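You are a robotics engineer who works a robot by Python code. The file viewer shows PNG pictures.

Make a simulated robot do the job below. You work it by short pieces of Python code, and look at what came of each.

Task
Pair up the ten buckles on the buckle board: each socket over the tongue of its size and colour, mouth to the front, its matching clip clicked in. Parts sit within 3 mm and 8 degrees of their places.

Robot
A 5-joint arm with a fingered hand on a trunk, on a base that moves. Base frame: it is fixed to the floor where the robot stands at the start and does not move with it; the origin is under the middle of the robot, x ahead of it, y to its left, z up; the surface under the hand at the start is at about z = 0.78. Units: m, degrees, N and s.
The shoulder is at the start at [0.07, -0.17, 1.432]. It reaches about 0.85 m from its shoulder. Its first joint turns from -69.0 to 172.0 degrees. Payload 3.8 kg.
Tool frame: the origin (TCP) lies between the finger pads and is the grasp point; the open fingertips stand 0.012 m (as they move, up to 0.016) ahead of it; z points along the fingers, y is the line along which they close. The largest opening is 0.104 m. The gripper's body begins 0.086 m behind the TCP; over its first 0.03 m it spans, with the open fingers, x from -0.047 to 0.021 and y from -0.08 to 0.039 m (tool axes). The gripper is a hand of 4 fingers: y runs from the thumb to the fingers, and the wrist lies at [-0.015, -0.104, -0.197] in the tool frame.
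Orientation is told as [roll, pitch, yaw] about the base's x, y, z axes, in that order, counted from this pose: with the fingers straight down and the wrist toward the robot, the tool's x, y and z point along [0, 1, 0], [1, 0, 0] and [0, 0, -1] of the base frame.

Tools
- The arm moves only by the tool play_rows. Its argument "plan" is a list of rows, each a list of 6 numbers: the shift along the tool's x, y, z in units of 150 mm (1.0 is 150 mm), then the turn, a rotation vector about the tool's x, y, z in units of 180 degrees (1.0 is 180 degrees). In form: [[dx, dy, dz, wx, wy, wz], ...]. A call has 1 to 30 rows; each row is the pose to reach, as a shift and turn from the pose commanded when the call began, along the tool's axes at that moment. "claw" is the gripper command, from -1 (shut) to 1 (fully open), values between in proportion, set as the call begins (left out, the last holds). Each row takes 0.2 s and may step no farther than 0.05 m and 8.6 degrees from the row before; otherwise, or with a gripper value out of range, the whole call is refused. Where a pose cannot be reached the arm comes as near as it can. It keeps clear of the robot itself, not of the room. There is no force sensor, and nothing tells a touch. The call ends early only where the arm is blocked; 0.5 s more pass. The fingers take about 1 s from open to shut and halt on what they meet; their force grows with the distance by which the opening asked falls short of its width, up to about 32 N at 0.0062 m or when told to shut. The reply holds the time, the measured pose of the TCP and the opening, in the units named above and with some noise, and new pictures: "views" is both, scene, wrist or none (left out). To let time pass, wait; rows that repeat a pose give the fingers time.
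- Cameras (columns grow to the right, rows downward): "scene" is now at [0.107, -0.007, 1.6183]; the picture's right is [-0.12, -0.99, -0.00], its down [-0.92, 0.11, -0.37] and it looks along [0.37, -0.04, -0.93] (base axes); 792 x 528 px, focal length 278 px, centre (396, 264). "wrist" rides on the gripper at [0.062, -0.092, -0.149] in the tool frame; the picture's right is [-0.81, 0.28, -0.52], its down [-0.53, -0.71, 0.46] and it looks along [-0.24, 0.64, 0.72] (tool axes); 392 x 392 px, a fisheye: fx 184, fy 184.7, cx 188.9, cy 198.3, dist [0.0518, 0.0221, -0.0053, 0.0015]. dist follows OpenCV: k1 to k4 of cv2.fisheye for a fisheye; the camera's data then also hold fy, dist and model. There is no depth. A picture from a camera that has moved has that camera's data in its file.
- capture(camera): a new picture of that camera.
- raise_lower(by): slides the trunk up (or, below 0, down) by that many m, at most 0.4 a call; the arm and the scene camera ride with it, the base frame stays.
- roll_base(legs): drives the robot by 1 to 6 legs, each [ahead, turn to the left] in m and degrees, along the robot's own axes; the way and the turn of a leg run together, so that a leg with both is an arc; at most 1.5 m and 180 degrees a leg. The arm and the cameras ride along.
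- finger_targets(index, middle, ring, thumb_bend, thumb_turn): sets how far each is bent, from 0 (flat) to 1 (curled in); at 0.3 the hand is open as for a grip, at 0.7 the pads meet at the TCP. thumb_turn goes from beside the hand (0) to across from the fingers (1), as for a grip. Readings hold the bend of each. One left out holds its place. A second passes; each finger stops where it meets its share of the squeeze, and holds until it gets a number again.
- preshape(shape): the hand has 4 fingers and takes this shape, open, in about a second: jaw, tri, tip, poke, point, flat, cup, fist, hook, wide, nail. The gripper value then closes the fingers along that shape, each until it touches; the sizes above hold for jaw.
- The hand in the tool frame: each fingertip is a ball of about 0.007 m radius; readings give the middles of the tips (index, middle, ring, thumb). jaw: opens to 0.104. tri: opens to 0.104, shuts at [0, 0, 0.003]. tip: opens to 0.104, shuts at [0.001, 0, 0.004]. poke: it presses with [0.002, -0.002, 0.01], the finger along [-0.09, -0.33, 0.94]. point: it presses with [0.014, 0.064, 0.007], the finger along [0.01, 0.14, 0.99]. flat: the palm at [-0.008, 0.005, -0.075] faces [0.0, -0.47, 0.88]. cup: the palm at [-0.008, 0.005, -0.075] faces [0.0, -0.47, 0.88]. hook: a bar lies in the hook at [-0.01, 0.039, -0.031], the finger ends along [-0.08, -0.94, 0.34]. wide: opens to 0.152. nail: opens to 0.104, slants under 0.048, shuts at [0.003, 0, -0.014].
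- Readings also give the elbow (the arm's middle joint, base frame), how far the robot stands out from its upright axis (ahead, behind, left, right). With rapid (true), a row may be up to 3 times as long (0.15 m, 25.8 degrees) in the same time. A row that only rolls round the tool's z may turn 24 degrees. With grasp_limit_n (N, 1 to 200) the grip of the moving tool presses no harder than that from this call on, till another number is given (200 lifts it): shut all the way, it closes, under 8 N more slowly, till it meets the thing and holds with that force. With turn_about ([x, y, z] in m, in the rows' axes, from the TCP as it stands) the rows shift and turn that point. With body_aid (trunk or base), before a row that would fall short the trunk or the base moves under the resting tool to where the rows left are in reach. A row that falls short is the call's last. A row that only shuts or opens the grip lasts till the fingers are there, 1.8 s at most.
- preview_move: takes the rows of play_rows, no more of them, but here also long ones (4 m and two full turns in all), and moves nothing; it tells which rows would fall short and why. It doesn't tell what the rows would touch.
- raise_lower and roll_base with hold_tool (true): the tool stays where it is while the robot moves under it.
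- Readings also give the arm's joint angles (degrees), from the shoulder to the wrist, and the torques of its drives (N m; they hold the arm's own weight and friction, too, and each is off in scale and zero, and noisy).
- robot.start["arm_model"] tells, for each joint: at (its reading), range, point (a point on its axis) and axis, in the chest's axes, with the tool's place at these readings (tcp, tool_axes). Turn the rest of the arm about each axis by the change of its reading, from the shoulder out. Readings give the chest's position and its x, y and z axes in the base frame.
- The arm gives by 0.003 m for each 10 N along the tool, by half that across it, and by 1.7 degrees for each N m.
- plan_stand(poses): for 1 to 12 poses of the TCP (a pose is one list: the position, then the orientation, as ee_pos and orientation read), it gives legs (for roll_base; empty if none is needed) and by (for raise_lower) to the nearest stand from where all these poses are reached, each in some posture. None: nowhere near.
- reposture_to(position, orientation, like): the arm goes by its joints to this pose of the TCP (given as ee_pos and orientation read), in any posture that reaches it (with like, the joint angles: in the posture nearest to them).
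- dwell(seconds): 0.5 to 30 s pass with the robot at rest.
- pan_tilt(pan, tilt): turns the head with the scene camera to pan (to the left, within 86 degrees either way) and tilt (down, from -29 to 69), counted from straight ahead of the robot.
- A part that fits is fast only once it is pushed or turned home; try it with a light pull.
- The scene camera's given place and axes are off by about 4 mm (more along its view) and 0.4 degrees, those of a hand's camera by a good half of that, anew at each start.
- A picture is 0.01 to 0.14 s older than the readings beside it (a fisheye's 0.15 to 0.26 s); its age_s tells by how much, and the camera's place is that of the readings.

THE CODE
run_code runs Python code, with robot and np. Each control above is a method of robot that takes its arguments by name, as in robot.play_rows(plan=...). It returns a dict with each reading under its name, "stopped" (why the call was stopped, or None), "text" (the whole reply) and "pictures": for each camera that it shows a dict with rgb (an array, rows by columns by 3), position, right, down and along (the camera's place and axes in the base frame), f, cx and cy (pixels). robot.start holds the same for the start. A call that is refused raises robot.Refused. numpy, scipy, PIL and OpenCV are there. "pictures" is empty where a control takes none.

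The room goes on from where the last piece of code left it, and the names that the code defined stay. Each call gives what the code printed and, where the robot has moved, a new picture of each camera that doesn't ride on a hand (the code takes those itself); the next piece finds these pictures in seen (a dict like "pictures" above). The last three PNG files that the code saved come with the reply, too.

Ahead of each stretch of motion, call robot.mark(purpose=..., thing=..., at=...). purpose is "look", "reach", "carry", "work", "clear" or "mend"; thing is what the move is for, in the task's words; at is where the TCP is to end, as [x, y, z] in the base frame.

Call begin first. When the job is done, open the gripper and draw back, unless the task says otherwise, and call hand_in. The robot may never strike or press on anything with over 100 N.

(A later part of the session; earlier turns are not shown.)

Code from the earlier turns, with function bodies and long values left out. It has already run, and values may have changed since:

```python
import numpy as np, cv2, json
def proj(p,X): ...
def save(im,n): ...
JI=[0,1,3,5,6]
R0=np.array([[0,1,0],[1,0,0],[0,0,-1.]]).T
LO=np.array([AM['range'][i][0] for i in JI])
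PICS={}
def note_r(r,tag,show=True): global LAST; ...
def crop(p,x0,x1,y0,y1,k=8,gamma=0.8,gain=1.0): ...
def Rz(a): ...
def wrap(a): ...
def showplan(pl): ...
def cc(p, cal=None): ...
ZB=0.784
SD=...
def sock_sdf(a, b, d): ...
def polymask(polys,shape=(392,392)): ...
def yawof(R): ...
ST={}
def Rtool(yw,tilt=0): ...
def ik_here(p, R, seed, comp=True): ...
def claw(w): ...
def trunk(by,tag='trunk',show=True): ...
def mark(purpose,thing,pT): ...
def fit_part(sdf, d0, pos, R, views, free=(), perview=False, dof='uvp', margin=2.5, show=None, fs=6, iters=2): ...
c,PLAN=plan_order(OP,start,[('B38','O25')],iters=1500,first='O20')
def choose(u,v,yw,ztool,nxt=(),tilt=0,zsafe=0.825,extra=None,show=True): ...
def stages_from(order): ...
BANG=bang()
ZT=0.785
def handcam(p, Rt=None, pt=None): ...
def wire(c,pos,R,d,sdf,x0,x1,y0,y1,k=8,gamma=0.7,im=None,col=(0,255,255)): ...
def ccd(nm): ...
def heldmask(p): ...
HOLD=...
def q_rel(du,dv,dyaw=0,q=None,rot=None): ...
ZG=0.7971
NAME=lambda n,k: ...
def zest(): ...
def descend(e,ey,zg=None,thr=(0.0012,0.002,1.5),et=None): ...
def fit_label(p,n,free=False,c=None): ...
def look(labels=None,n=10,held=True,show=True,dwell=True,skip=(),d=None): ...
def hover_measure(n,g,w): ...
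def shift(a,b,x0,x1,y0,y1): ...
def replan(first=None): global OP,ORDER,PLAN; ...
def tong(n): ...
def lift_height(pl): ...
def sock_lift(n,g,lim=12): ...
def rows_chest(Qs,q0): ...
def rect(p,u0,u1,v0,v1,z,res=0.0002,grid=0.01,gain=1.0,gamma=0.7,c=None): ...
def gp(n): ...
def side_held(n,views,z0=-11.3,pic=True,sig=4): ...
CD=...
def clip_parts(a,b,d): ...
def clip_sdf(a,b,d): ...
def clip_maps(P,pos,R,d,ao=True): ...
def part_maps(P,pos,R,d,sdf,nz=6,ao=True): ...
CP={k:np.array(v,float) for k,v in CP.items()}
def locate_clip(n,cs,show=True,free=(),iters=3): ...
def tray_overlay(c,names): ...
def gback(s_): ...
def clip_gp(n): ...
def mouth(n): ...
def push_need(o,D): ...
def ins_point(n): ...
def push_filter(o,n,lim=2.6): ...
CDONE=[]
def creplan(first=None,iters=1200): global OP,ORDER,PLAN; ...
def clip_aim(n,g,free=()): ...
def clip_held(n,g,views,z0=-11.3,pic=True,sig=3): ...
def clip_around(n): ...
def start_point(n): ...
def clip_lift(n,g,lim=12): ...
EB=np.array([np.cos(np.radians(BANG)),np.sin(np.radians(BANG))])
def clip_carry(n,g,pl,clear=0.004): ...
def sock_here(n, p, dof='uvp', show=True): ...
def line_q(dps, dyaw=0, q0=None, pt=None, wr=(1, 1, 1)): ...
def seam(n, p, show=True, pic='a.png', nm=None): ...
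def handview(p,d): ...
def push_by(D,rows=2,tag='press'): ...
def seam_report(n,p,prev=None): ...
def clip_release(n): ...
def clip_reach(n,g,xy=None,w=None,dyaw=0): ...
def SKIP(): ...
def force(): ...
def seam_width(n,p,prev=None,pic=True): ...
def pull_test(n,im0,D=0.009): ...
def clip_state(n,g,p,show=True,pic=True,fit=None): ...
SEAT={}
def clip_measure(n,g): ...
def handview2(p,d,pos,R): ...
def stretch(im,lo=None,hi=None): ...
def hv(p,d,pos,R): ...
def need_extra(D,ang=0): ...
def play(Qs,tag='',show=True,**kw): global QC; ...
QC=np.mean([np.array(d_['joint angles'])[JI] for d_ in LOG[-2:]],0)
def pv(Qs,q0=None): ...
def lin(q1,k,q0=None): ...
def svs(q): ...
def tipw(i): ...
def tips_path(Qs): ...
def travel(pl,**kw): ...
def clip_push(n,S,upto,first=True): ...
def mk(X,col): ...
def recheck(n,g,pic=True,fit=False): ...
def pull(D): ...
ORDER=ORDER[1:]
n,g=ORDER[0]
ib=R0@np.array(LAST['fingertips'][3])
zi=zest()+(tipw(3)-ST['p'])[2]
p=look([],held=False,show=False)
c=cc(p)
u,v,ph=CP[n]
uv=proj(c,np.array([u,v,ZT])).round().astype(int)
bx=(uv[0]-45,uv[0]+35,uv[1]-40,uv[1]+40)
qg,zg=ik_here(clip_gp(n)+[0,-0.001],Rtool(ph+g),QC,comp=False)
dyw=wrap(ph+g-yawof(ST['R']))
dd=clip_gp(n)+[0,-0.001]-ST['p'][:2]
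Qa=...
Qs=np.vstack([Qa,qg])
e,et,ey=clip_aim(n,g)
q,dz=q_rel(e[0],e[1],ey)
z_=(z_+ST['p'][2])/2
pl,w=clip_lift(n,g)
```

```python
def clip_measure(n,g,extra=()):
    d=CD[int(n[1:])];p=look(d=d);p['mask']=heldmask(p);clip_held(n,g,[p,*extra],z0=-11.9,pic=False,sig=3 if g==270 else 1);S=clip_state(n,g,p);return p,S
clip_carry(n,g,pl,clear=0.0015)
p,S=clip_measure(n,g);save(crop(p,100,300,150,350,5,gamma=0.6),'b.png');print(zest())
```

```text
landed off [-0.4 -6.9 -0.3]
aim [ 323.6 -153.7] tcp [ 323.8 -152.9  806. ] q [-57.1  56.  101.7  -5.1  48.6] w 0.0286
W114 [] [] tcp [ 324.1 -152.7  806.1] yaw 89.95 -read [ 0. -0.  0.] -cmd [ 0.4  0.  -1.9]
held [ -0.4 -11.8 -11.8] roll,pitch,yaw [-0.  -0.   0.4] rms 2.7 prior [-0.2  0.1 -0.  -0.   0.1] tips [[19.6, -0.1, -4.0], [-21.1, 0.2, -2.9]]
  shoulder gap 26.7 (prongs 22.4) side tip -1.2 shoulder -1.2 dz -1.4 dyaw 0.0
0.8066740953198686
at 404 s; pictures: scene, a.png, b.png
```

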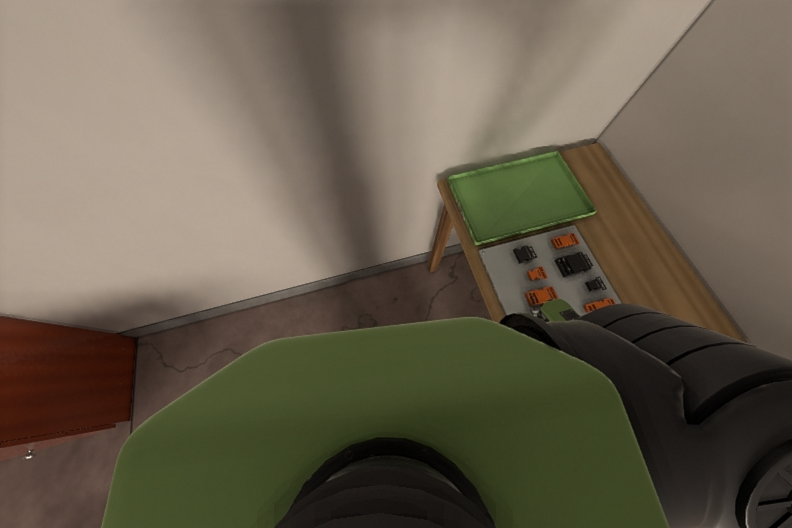

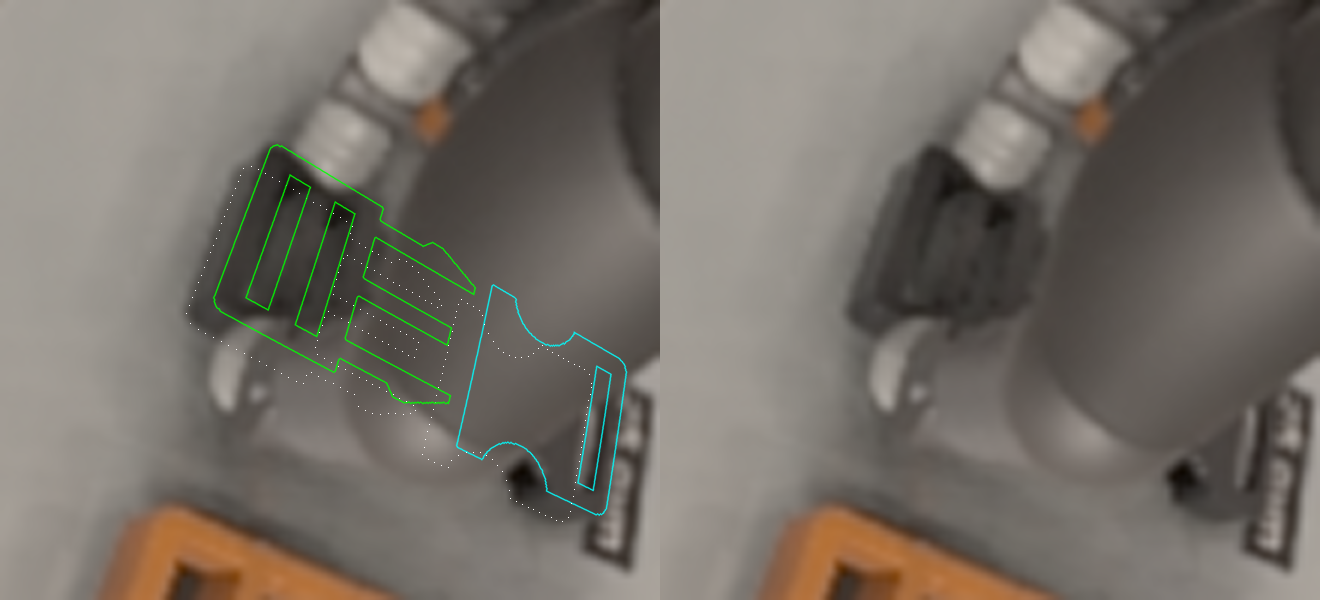

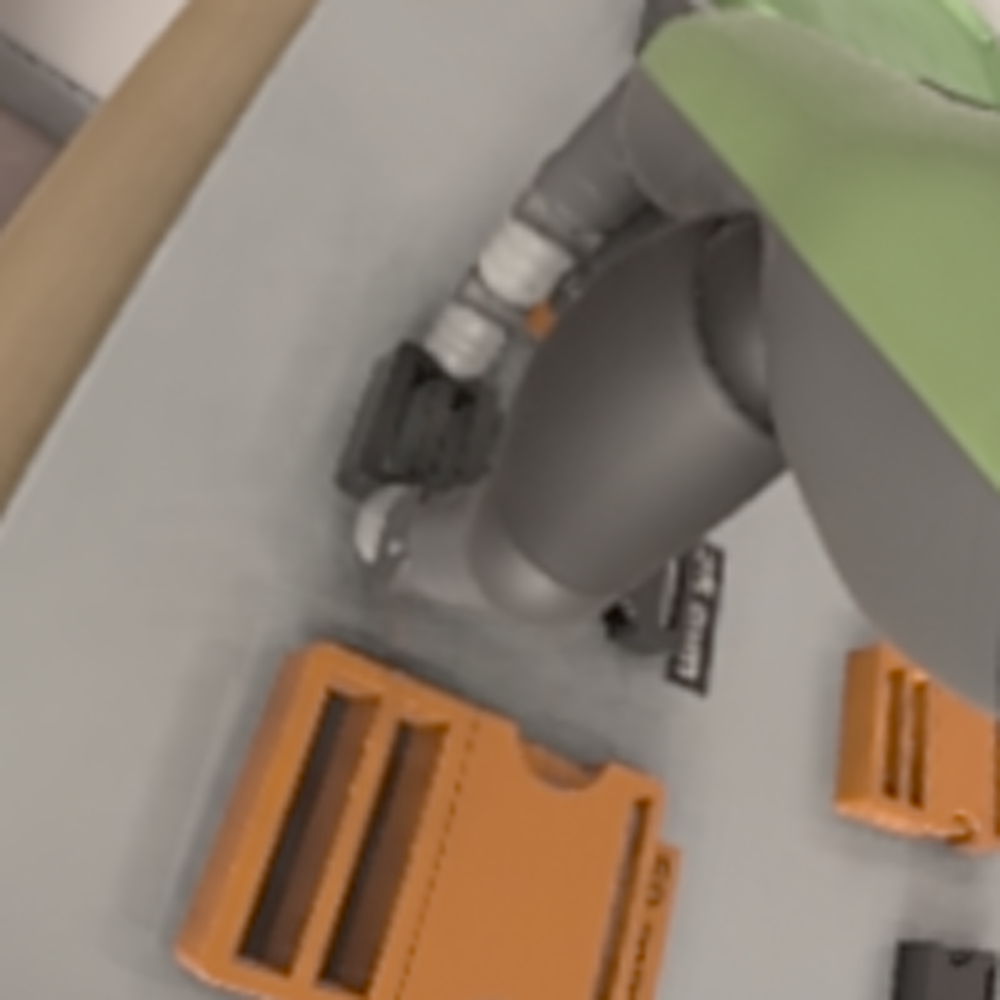

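```python
def seat_from(n,nms):
    for k in nms:
        c=ccd(k);c['mask']=heldmask(PICS[k]);d=SD[int(n[1:])]
        pos,R,_=fit_part(sock_sdf,d,np.r_[tong(n),ZB],Rz(180+BANG),[c],margin=1.5,iters=3)[0];print(k,n,((pos[:2]-tong(n))*1e3).round(1),'dir %.1f'%wrap(np.degrees(np.arctan2(R[1,0],R[0,0]))-180),'rms %.1f'%fit_part.rms)
    return pos,R
SEAT['B25']=seat_from('B25',['W89','W83','W84'])
c=ccd(ST['nm']);c['mask']=heldmask(p)
pos,R,_=fit_part(sock_sdf,SD[25],*SEAT['B25'],[c],margin=1.0,dof='uv',iters=3)[0];print('here',((pos-SEAT['B25'][0])*1e3).round(1),fit_part.rms)
for k in ('B25','O50'):
    o=fit_label(p,k);print(k,None if not o else (o['x'].round(1),o['rel']))
```

```text
W89 B25 [0.5 1.4] dir -0.8 rms 4.4
W83 B25 [ 0.6 -0.9] dir -0.6 rms 6.2
W84 B25 [ 0.5 -1.2] dir -0.4 rms 6.1
here [-1.7 -0.   0. ] 5.287409346151044
B25 None
O50 None
at 404 s; pictures: none, as the robot has not moved
```

```python
posB,RB=pos,R
def buckle_fit(k,p,nm):
    d=SD[int(k[1:])];c=ccd(nm);m0=np.r_[mouth(k),ZB];cd=CD[int(k[1:])]
    c['mask']=heldmask(p)|polymask([cv2.convexHull(proj(c,np.array([m0+[a,b,z] for a in(-cd['Lb']/1e3-0.003,0.002) for b in(-0.035,0.035) for z in(0,d['h']/1e3)])).astype(np.float32))[:,0]])
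    pos,R,_=fit_part(sock_sdf,d,np.r_[tong(k),ZB],Rz(180+BANG),[c],margin=1.0,iters=3)[0];print(k,((pos[:2]-tong(k))*1e3).round(1),'dir %.1f'%wrap(np.degrees(np.arctan2(R[1,0],R[0,0]))-180),'rms %.1f'%fit_part.rms);return pos,R
pO,RO=buckle_fit('O50',p,ST['nm']);seat_from('O50',['W83','W84'])
c=ccd(ST['nm']);im=wire(c,pO,RO,SD[50],sock_sdf,170,260,250,360,9,gamma=0.6);im=wire(c,posB,RB,SD[25],sock_sdf,170,260,250,360,9,im=im);save(im,'a.png')
SEAT['B25']=(posB,RB);S=clip_state(n,g,p,pic=False)
```

```text
O50 [-0.3 -0.8] dir 0.4 rms 7.0
W83 O50 [ 0.4 -0.4] dir 0.1 rms 12.1
W84 O50 [ 0.5 -0.6] dir 0.1 rms 11.4
  shoulder gap 25.5 (prongs 22.4) side tip -1.9 shoulder -1.6 dz -1.4 dyaw -0.8
at 404 s; pictures: a.png
```

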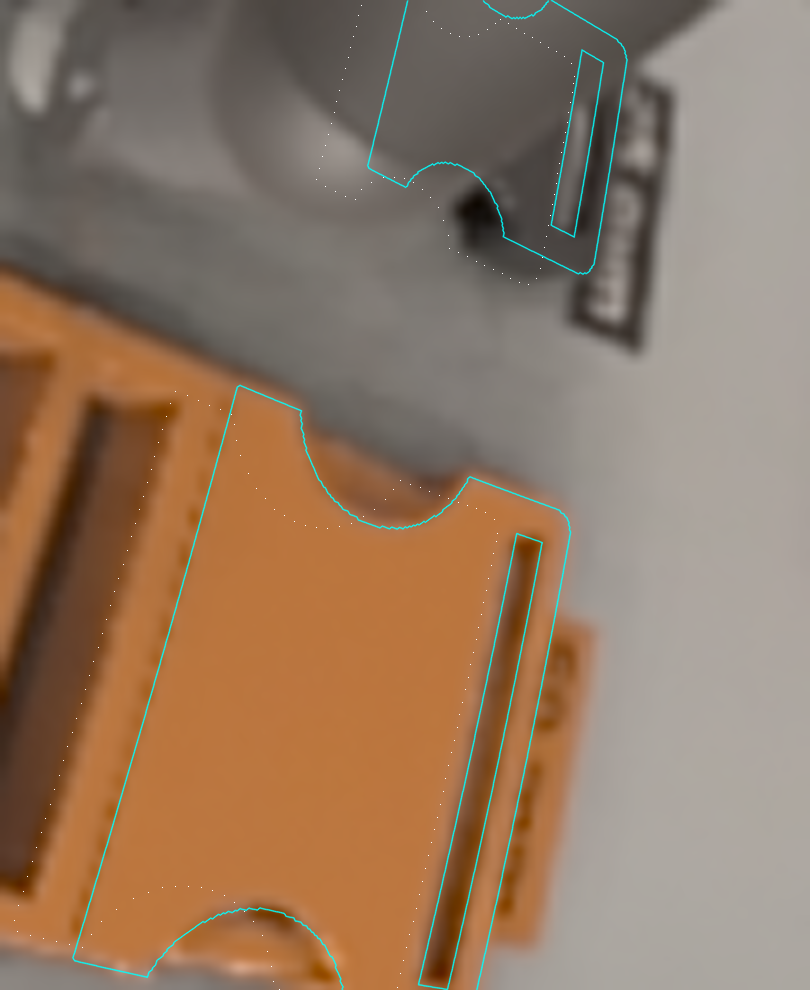

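```python
print(n,g,LAST['clock'],LAST['gripper_width'],{k:np.round(v,4) for k,v in S.items()})
assert n=='B25' and LAST['tag']=='dwell'
S['dyaw']=0;S['side']=-0.0017;S['gap']=0.0258
clip_push(n,S,S['gap']-CD[25]['Lp']/1e3+0.007)
SEAT['B25']=(np.r_[tong(n)+[0,-0.0008],ZB],Rz(180.))
p,S=recheck(n,g)
```

```text
B25 90 403.6 0.0286 {'gap': np.float64(0.0255), 'side': np.float64(-0.0019), 'side0': np.float64(-0.0016), 'dz': np.float64(-0.0014), 'dyaw': np.float64(-0.7585), 'e': array([ 1.   , -0.007]), 'nrm': array([0.007, 1.   ]), 'slot': array([-0.0012, -0.0012])}
  rot [ 0.01 -0.01 -0.  ] q [-57.   56.8  99.8  -3.3  49.4]
  force [-0.3  4.3 -8.5] w 0.0286
W115 [] [] tcp [ 334.6 -153.7  804.9] yaw 89.91 -read [-0.  0. -0.] -cmd [ 0.6  0.7 -1.7]
held [ -0.7 -14.8 -12.2] roll,pitch,yaw [ 0.1 -0.  -0.4] rms 2.6 prior [-0.2  0.1  0.  -0.  -0.1] tips [[19.6, -0.1, -4.0], [-21.1, 0.2, -2.9]]
  shoulder gap 13.1 (prongs 22.4) side tip -0.2 shoulder -0.4 dz 0.1 dyaw 0.5
  force [-0.9  3.3 -8.6]
at 406 s; pictures: scene, a.png
```

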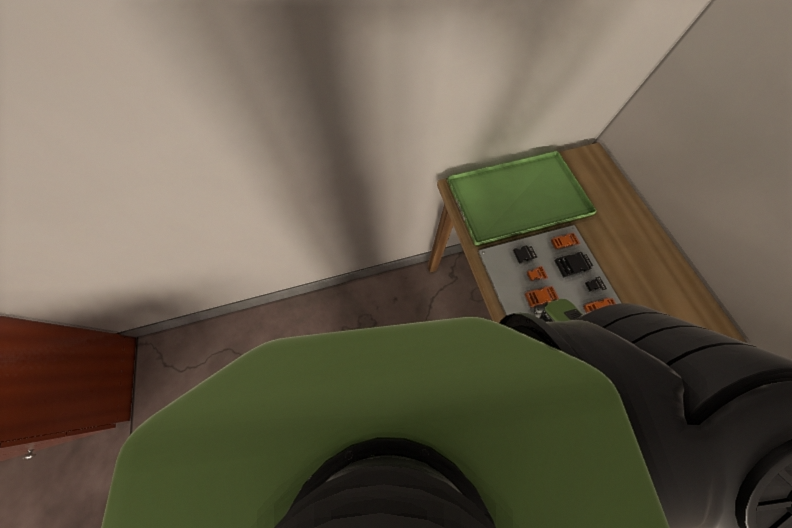

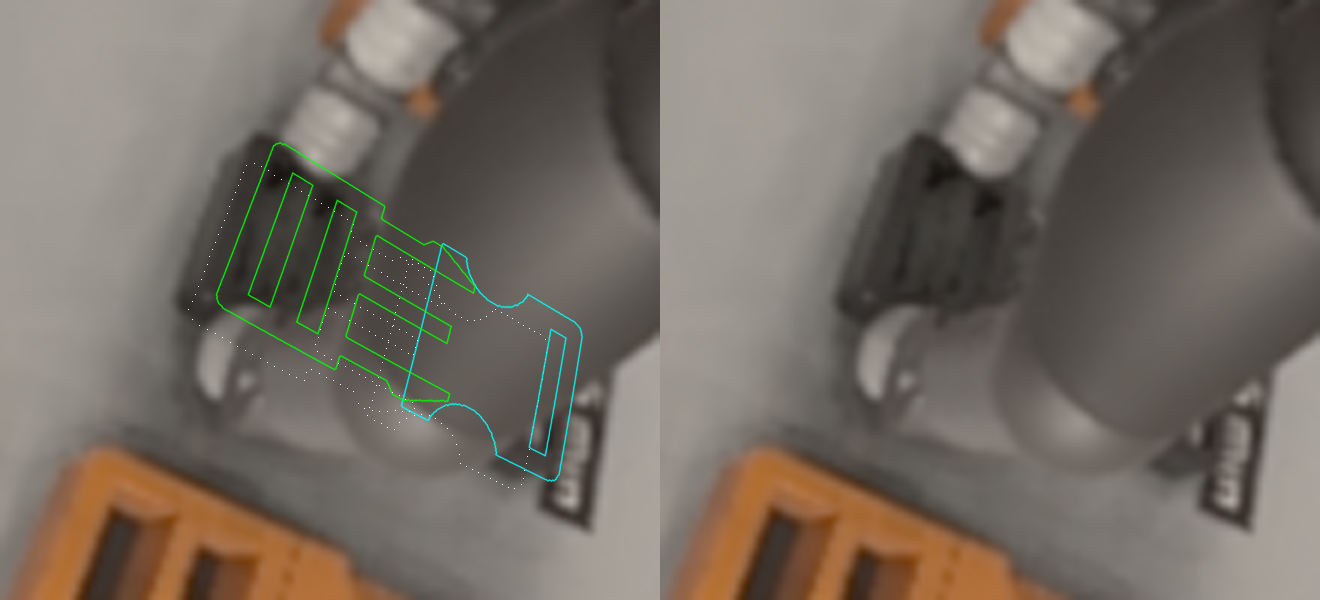

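```python
HOLD.update(pos=np.array([-0.4,-11.8,-11.9])/1e3,R=Rz(0.3)@Rz(-90.))
S=clip_state(n,g,p,pic=False);S.update(dz=0.0002,side=0,side0=0,dyaw=0)
clip_push(n,S,S['gap']+0.0048,first=False)
pa=look(d=CD[25]);pa['mask']=heldmask(pa);S=clip_state(n,g,pa);print(force())
```

```text
shoulder gap 16.2 (prongs 22.4) side tip -0.8 shoulder -0.7 dz -0.1 dyaw -0.2
  rot [ 0.08 -0.05 -0.04] q [-56.6  58.8  96.3  -0.   51.4]
  force [ 5.2  2.6 -4.4] w 0.0286
W116 [] [] tcp [ 351.8 -154.7  804.9] yaw 89.90 -read [-0. -0.  0.] -cmd [-2.6 -0.5 -2. ]
  shoulder gap -1.0 (prongs 22.4) side tip 0.2 shoulder 0.3 dz -0.1 dyaw -0.2
[ 5.3  2.6 -4.9]
at 407 s; pictures: scene, a.png
```

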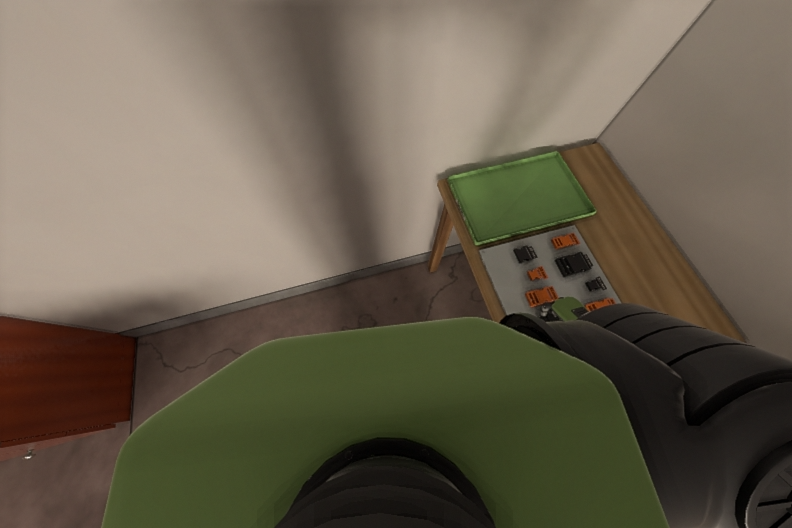

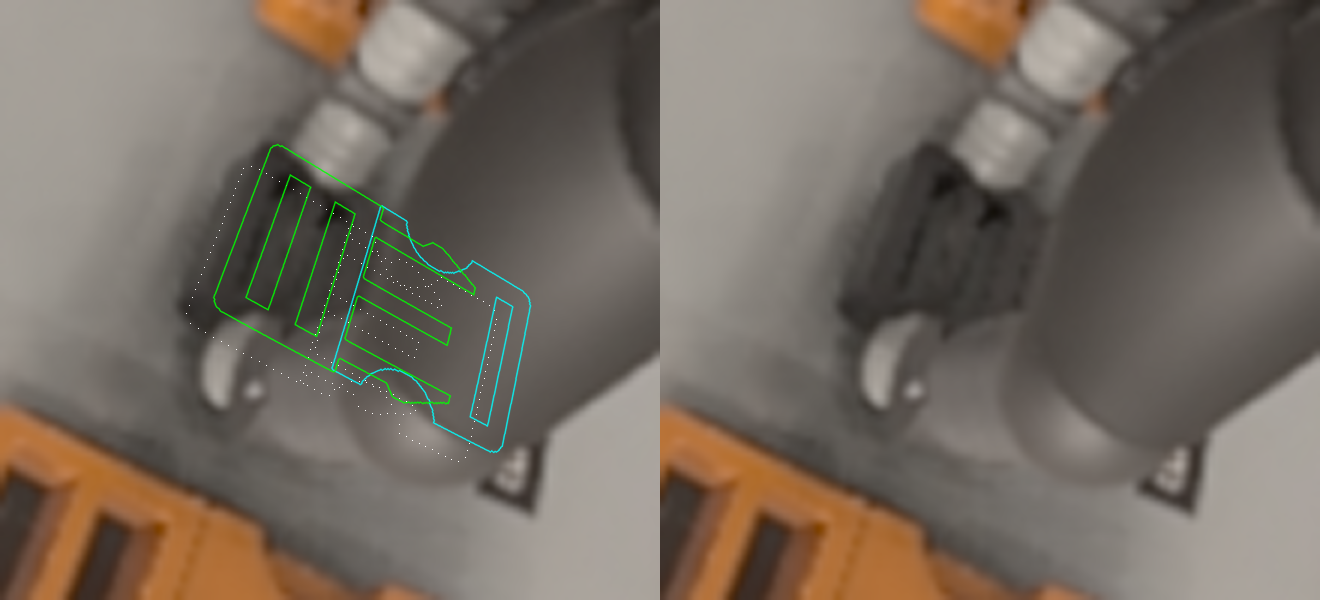

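```python
play(line_q([np.r_[EB*0.0025,0]]),'press',show=False);print(force(),ST['p'])
pull(0.011)
p=look(d=CD[25]);p['mask']=heldmask(p);S=clip_state(n,g,p);print(force(),(np.array(LAST['fingertips'])[[0,3]]*1e3).round(1).tolist())
save(np.concatenate([hv(q,CD[25],HOLD['pos'],HOLD['R']) for q in (PICS['W114'],pa,p)],0),'b.png')
```

```text
[ 9.   1.  -1.1] [ 0.35344561 -0.15432919  0.80542032]
W117 [] [] tcp [ 349.3 -155.   804.7] yaw 89.75 -read [-0. -0. -0.] -cmd [ 2.6 -0.5 -1.8]
  shoulder gap 1.5 (prongs 22.4) side tip 0.7 shoulder 0.7 dz 0.0 dyaw -0.0
[ -3.6   4.1 -10.4] [[-0.6, 20.2, 4.1], [-0.6, -23.4, 3.4]]
at 409 s; pictures: scene, a.png, b.png
```

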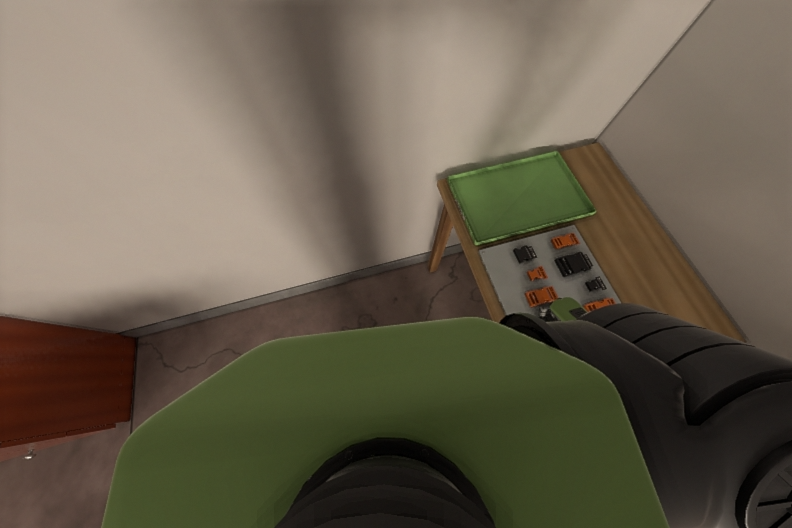

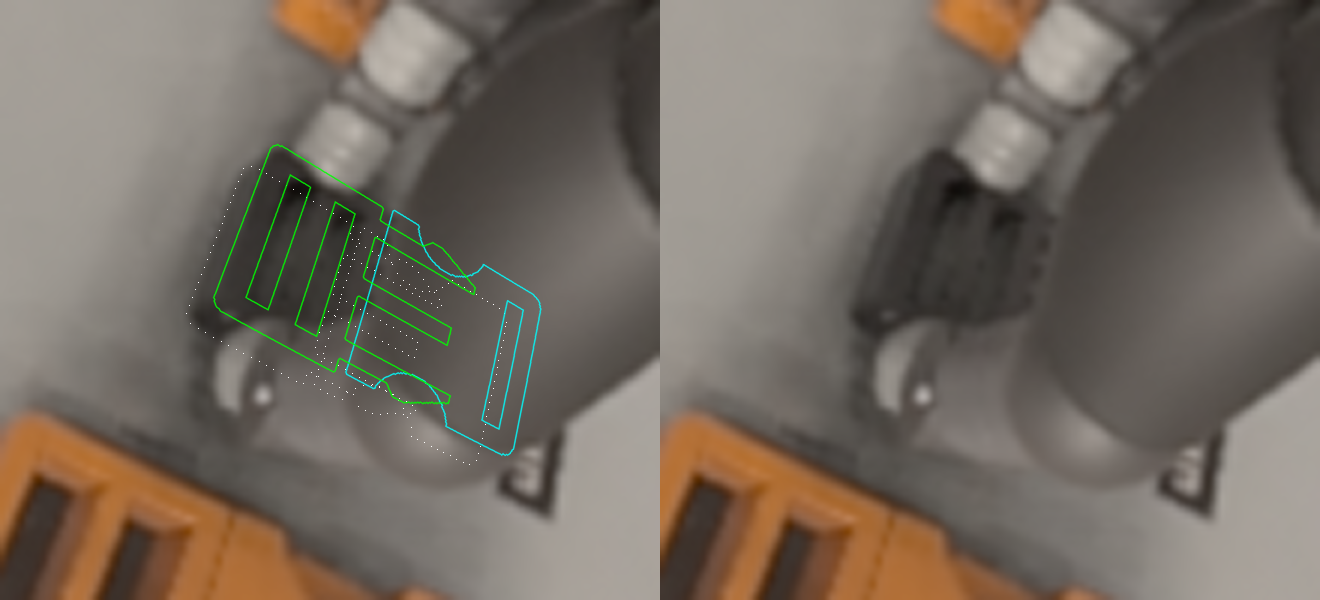

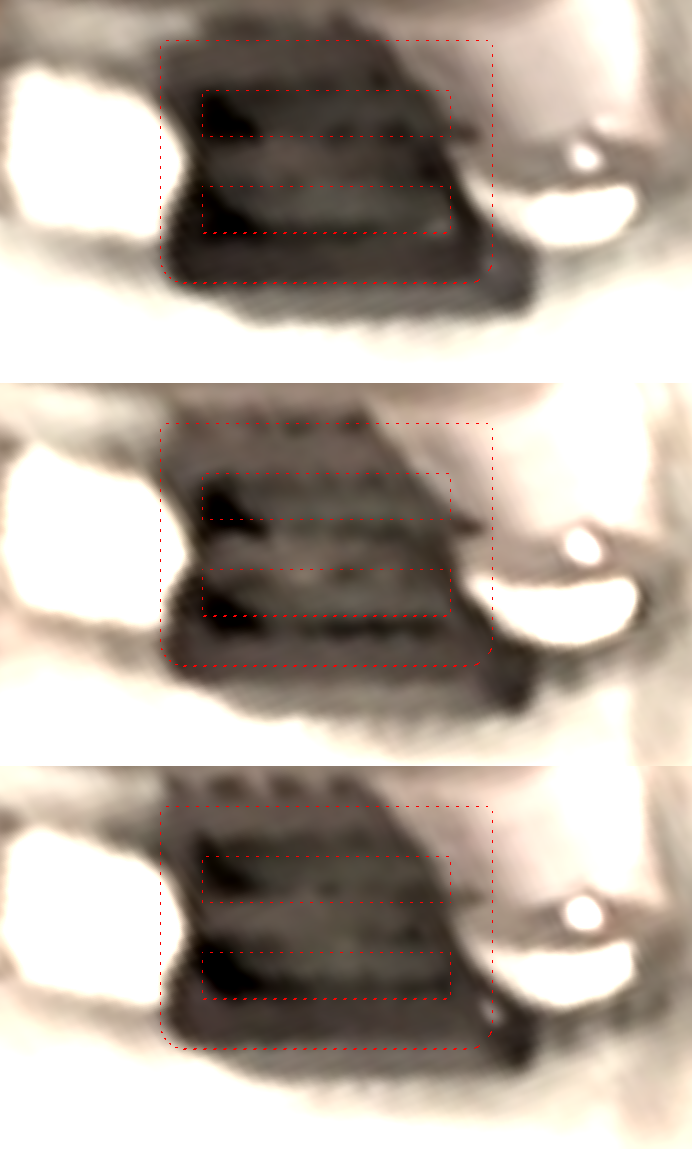

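```python
def clip_reach(n,g,xy=None,w=None,dyaw=0):
    d=CD[int(n[1:])];u,v=clip_gp(n) if xy is None else xy;i=ORDER.index((n,g))
    pl=choose(u,v,CP[n][2]+g+dyaw,ZG,stages_from(ORDER[i:])[1:6])
    by=lift_height(pl)
    if by>0.003: mark('clear',NAME(CDONE[-1],'clip'),ST['p']+[0,0,by]);trunk(by,show=False)
    pS=look(held=False,dwell=False,labels=[],show=False);uv=proj(cc(pS),np.r_[mouth(CDONE[-1]),0.80]).round().astype(int);save(crop(pS,uv[0]-55,uv[0]+55,uv[1]-50,uv[1]+50,8,gamma=0.5),'b.png')
    mark('reach',NAME(n,'clip'),[u,v,ZG])
    travel(pl,claw=claw(w or (d['W']+12)/1e3),show=False);print('  tcp',(ST['p']*1e3).round(1),'base',ST['base'].round(3));return pl
clip_release(n);creplan();showplan(PLAN);print({k:(CP[k]*[1e3,1e3,1]).round() for k,_ in ORDER})
```

```text
open 0.0408
52.7 [('B32', 270), ('B38', 90), ('B20', 270), ('O20', 270)]
B32 g 270 pick [-0.08 -0.25 48.  ] [-49.  59.  65.  14.  71.] zc 1.36 | place [-0.04 -0.21 53.  ] [   0.   25.   74. -103.  136.] zc 1.41
B38 g 90 pick [-0.08 -0.25 53.  ] [-22.  26.  90. -95. 137.] zc 1.42 | place [-0.04 -0.14 93.  ] [-51.  39.  95.  -7.  41.] zc 1.42
B20 g 270 pick [ 0.04 -0.   28.  ] [-44.  49.  78.  -4.  63.] zc 1.41 | place [-0.04 -0.07 53.  ] [   2.   25.   71. -101.  135.] zc 1.41
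O20 g 270 pick [-0.04 -0.07 43.  ] [-45.  59.  66.  -4.  91.] zc 1.36 | place [-0.16 -0.25 73.  ] [ 24.  20.  36. -94. 149.] zc 1.43
{'B32': array([ 472., -507.,  123.]), 'B38': array([ 348., -361., -171.]), 'B20': array([ 449., -351.,   98.]), 'O20': array([ 525., -407.,   91.])}
at 411 s; pictures: scene
```

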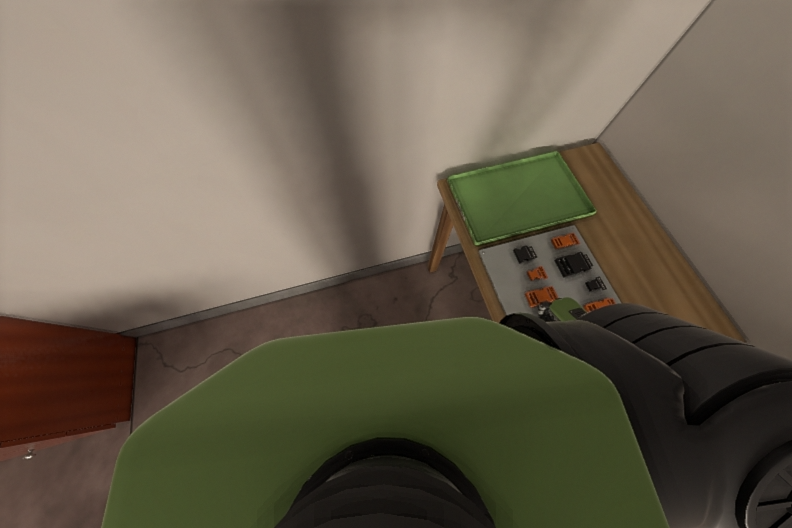

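```python
n,g=ORDER[0]
pl=clip_reach(n,g);e,et,ey=clip_aim(n,g);print('thumb',tipw(3))
```

```text
legs [[-0.03, -27.5]] base first; base [-0.109 -0.311 53.641] q [-47.  59.  68.   8.  74.] zc 1.368 lift 0.047 rows 6 low 0.825 wall 0.198 dz [ 0.65 -0.62  0.25  0.26  0.09]
  landed off [ 0.4 -0.2 -0.2]
  tcp [ 481.4 -519.4  845.5] base [-0.108 -0.311 53.399]
B32 shoulder [ 469.  -508.8  122.2] rms 6.4 {}
  to go: table [-5.  -0.9] tool [ 2.  -4.7] yaw -1.0
thumb [ 0.45397114 -0.53734499  0.84235035]
at 417 s; pictures: scene, b.png, a.png
```

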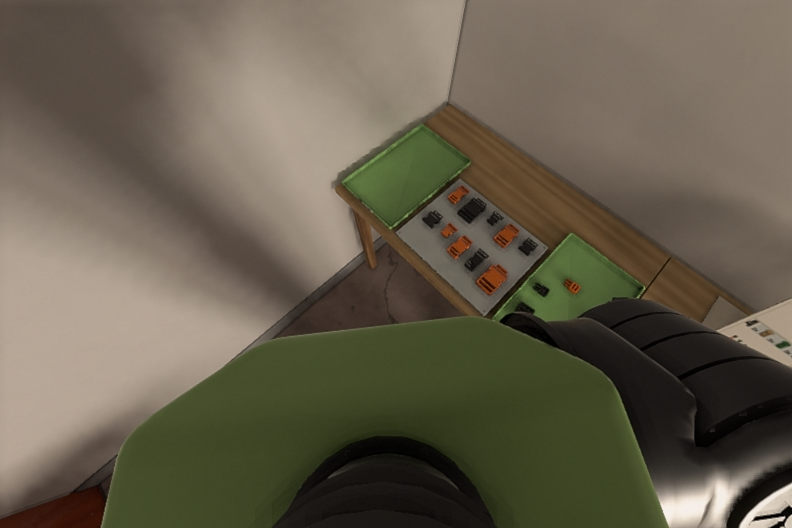

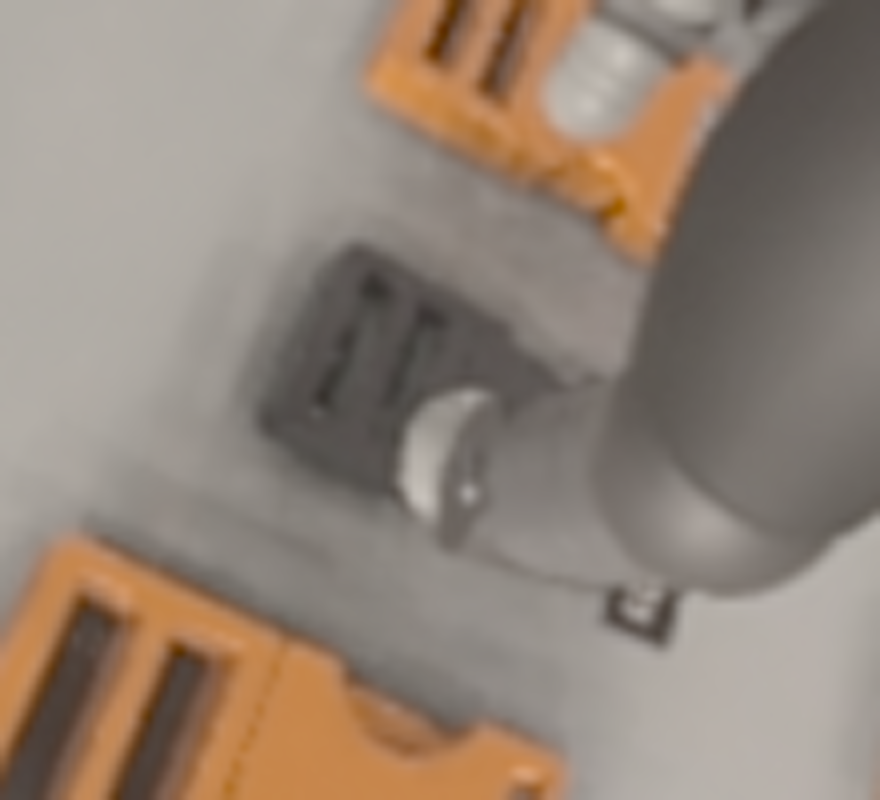

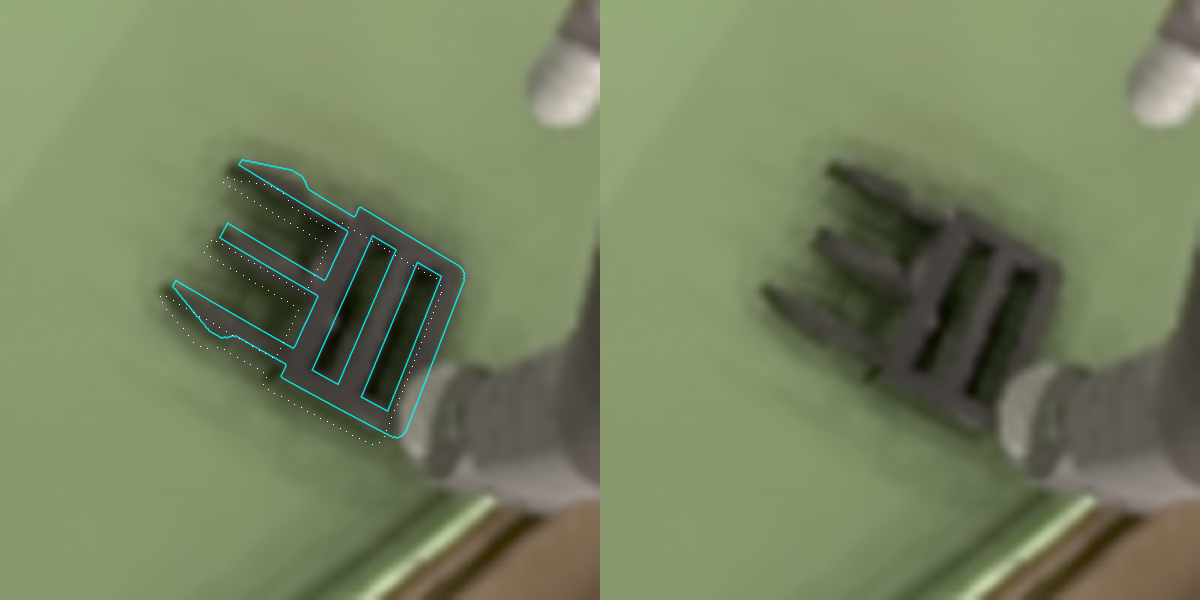

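```python
descend(e+ST['R'][:2,1]*0.001,ey,et=et,thr=(0.0015,0.002,1.5));assert clip_around(n)<0.004
pl,w=clip_lift(n,g);clip_held(n,g,[w],z0=-11.8)
```

```text
trunk -0.0427 t 418.7 w 0.0501 dq [-0.2  0.3 -0.2  0.4  0.3] tq [-1.84, 9.47, -0.31, 0.09, 0.08] 
  tcp [ 475.8 -518.3  797.9] yaw 32.27 tilt [ 0.16 -0.11] | base [-108.6 -311.1   53.4] zc 1370.8 | err [0.6 0.5 2.4] [0.1  0.17 0.15]
  zest 0.7969
  between fingers [-1.8 -0.5] rms 5.3
legs [[0.06, 2.5]] base first; base [-0.074 -0.262 55.897] q [   8.   25.   68. -105.  135.] zc 1.387 lift 0.052 rows 18 low 0.826 wall 0.211 dz [ 1.41  0.94 -0.95  0.56  0.32]
w 0.0362
held [ -0.4  13.8 -11.8] roll,pitch,yaw [-1.6  1.6  0.6] rms 5.5 prior [ 0.9  0.6 -0.8  0.5  0.1] tips [[23.0, 0.1, -4.0], [-25.8, 0.0, -2.9]]
at 422 s; pictures: scene, a.png
```

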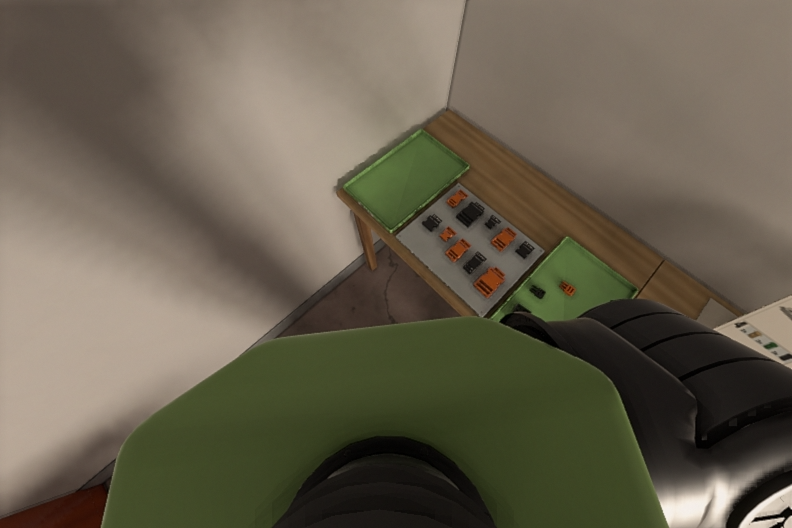

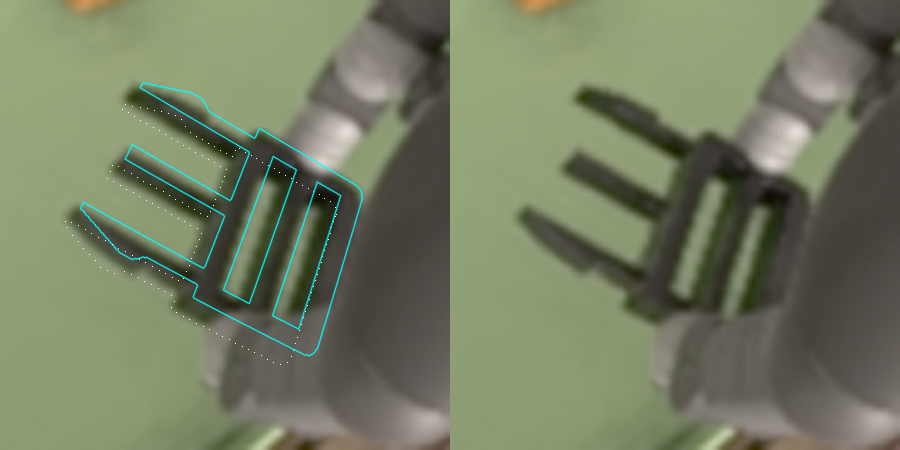

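```python
clip_carry(n,g,pl,clear=0.0018)
p,S=clip_measure(n,g);print(zest())
```

```text
landed off [-1.9 -2.7 -0.1]
aim [ 460.3 -237.7] tcp [ 460.9 -237.7  805.2] q [   5.9   24.4   72.2 -107.6  136.9] w 0.0358
W121 ['O38', 'B32', 'B25'] [] tcp [ 460.  -235.8  805.6] yaw -90.21 -read [-0.2  1.4  0.5] -cmd [-1.1  0.7 -1.9]
held [ -2.7  15.  -12.2] roll,pitch,yaw [-0.2  0.4  1.4] rms 5.8 prior [-1.  -0.4 -0.1  0.1  0.3] tips [[23.0, 0.1, -4.0], [-25.8, 0.0, -2.9]]
  socket: slot off tongue [0.2 0.4] mouth [ 505.  -236.9  792.9] dir 0.4 rms 4.1
  shoulder gap 29.9 (prongs 25.7) side tip -4.4 shoulder -4.1 dz -0.5 dyaw -0.7
0.8058692368431334
at 430 s; pictures: scene, a.png
```

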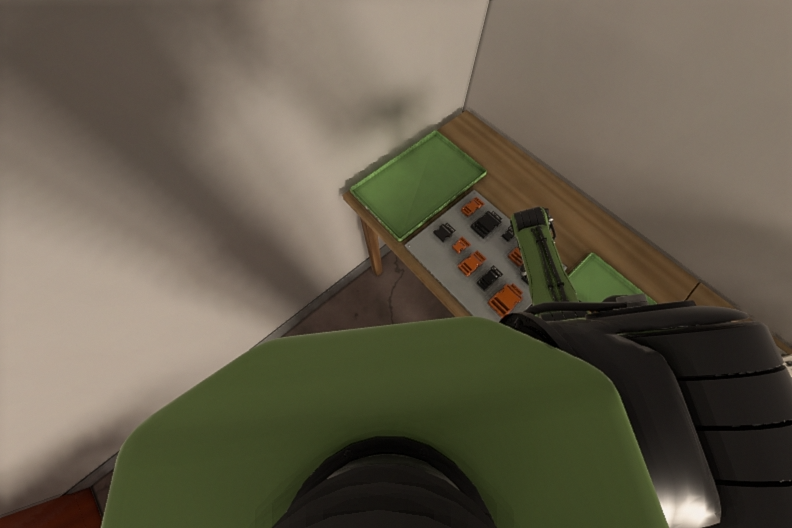

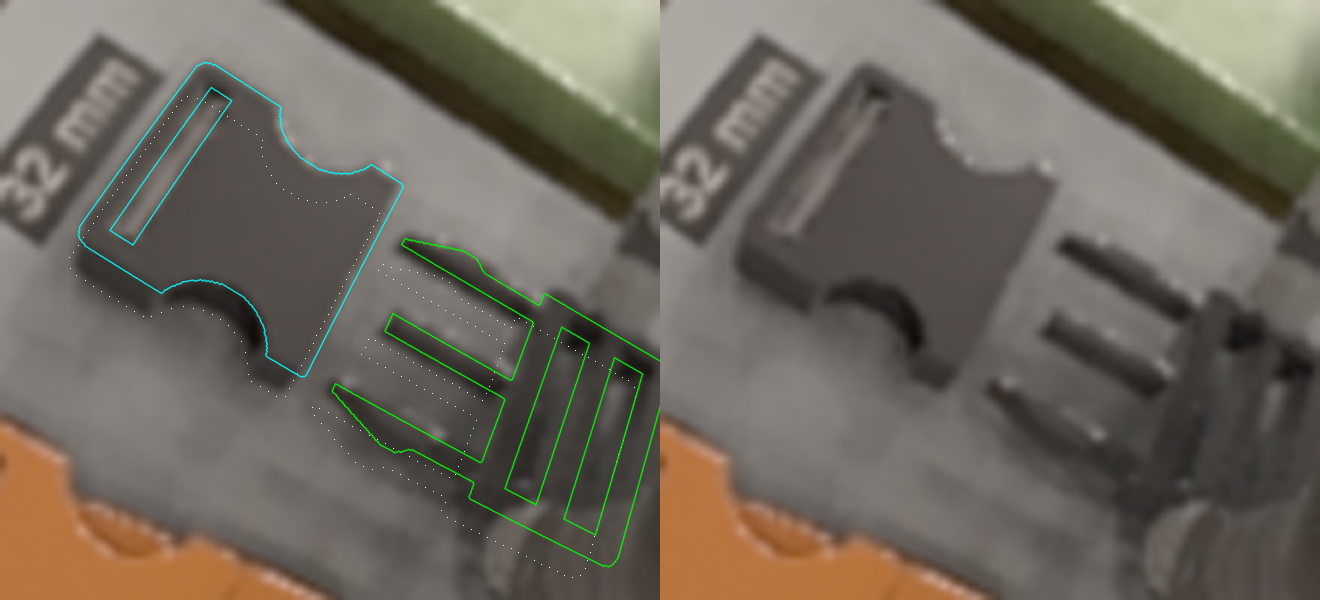

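```python
clip_held(n,g,[w],z0=-11.8,pic=False,sig=1.0);S=clip_state(n,g,p)
def same_view(a,b,d):
    uv=proj(handcam(a),HOLD['pos']).round().astype(int);bx=(uv[0]-38,uv[0]+32,uv[1]-32,uv[1]+32)
    save(np.concatenate([wire(handcam(q),HOLD['pos'],HOLD['R'],d,clip_sdf,*bx,10,gamma=0.5) for q in (a,b)],1),'b.png')
same_view(w,p,CD[32])
```

```text
held [ -0.5  13.9 -11.6] roll,pitch,yaw [-1.6  0.7  0.9] rms 5.6 prior [ 0.9  0.6 -0.8  0.7  0.2] tips [[23.0, 0.1, -4.0], [-25.8, 0.0, -2.9]]
  socket: slot off tongue [0.2 0.4] mouth [ 505.  -237.   792.9] dir 0.5 rms 4.2
  shoulder gap 31.1 (prongs 25.7) side tip -2.1 shoulder -2.0 dz -1.1 dyaw -0.2
at 430 s; pictures: a.png, b.png
```

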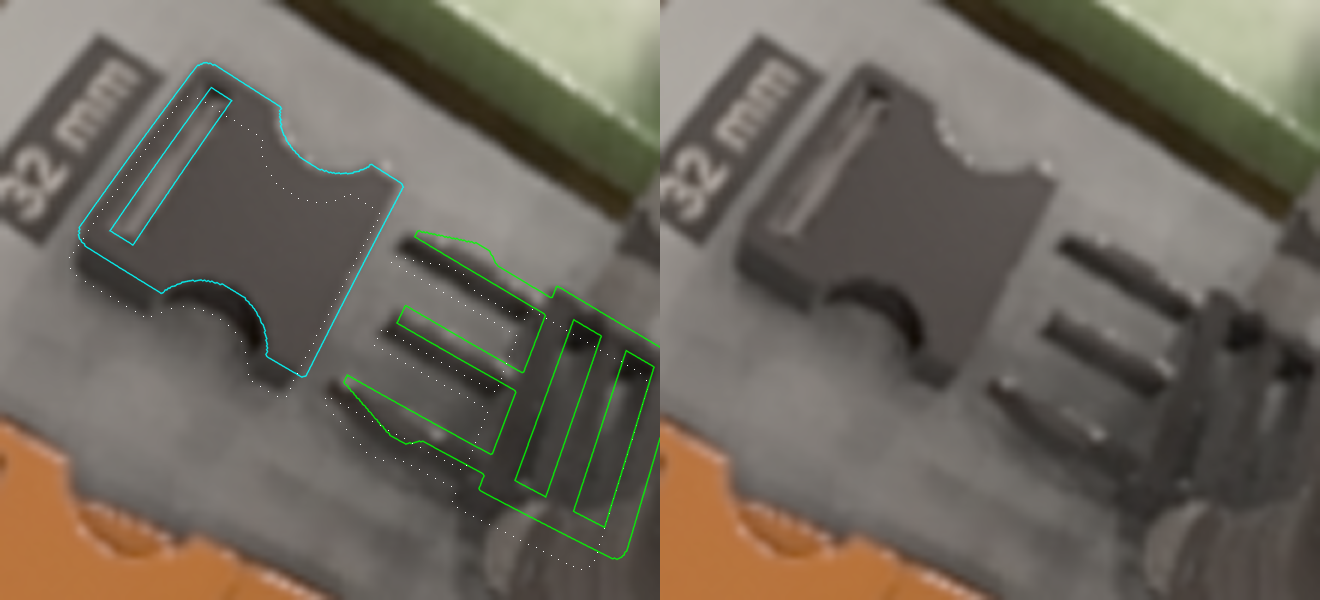

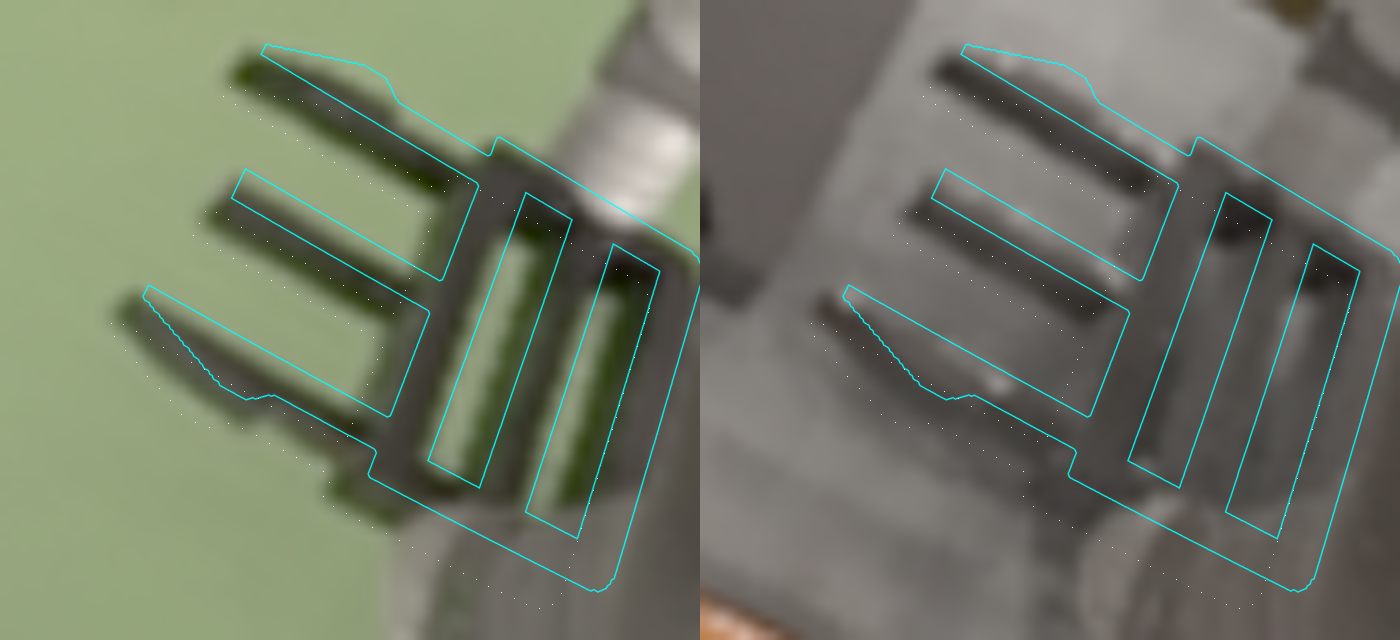

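```python
S['side']=-0.0024;S['dz']=-0.001
clip_push(n,S,S['gap']+0.0055)
p=look(d=CD[32]);wd,im0=seam_width(n,p);save(crop(p,110,220,175,280,9,gamma=0.5),'b.png')
```

```text
rot [-0.04 -0.01  0.01] q [  11.3   26.3   62.8 -103.1  134. ]
  force [7.8 1.4 0.4] w 0.0357
W122 ['B32', 'B25', 'O50'] [] tcp [ 493.  -237.7  804.2] yaw -90.41 -read [0.7 0.7 0.4] -cmd [-3.9  1.1 -3.1]
  seam at 0.5 darkness 0.22 mm force [ 8.2  0.8 -0.6]
at 433 s; pictures: scene, a.png, b.png
```

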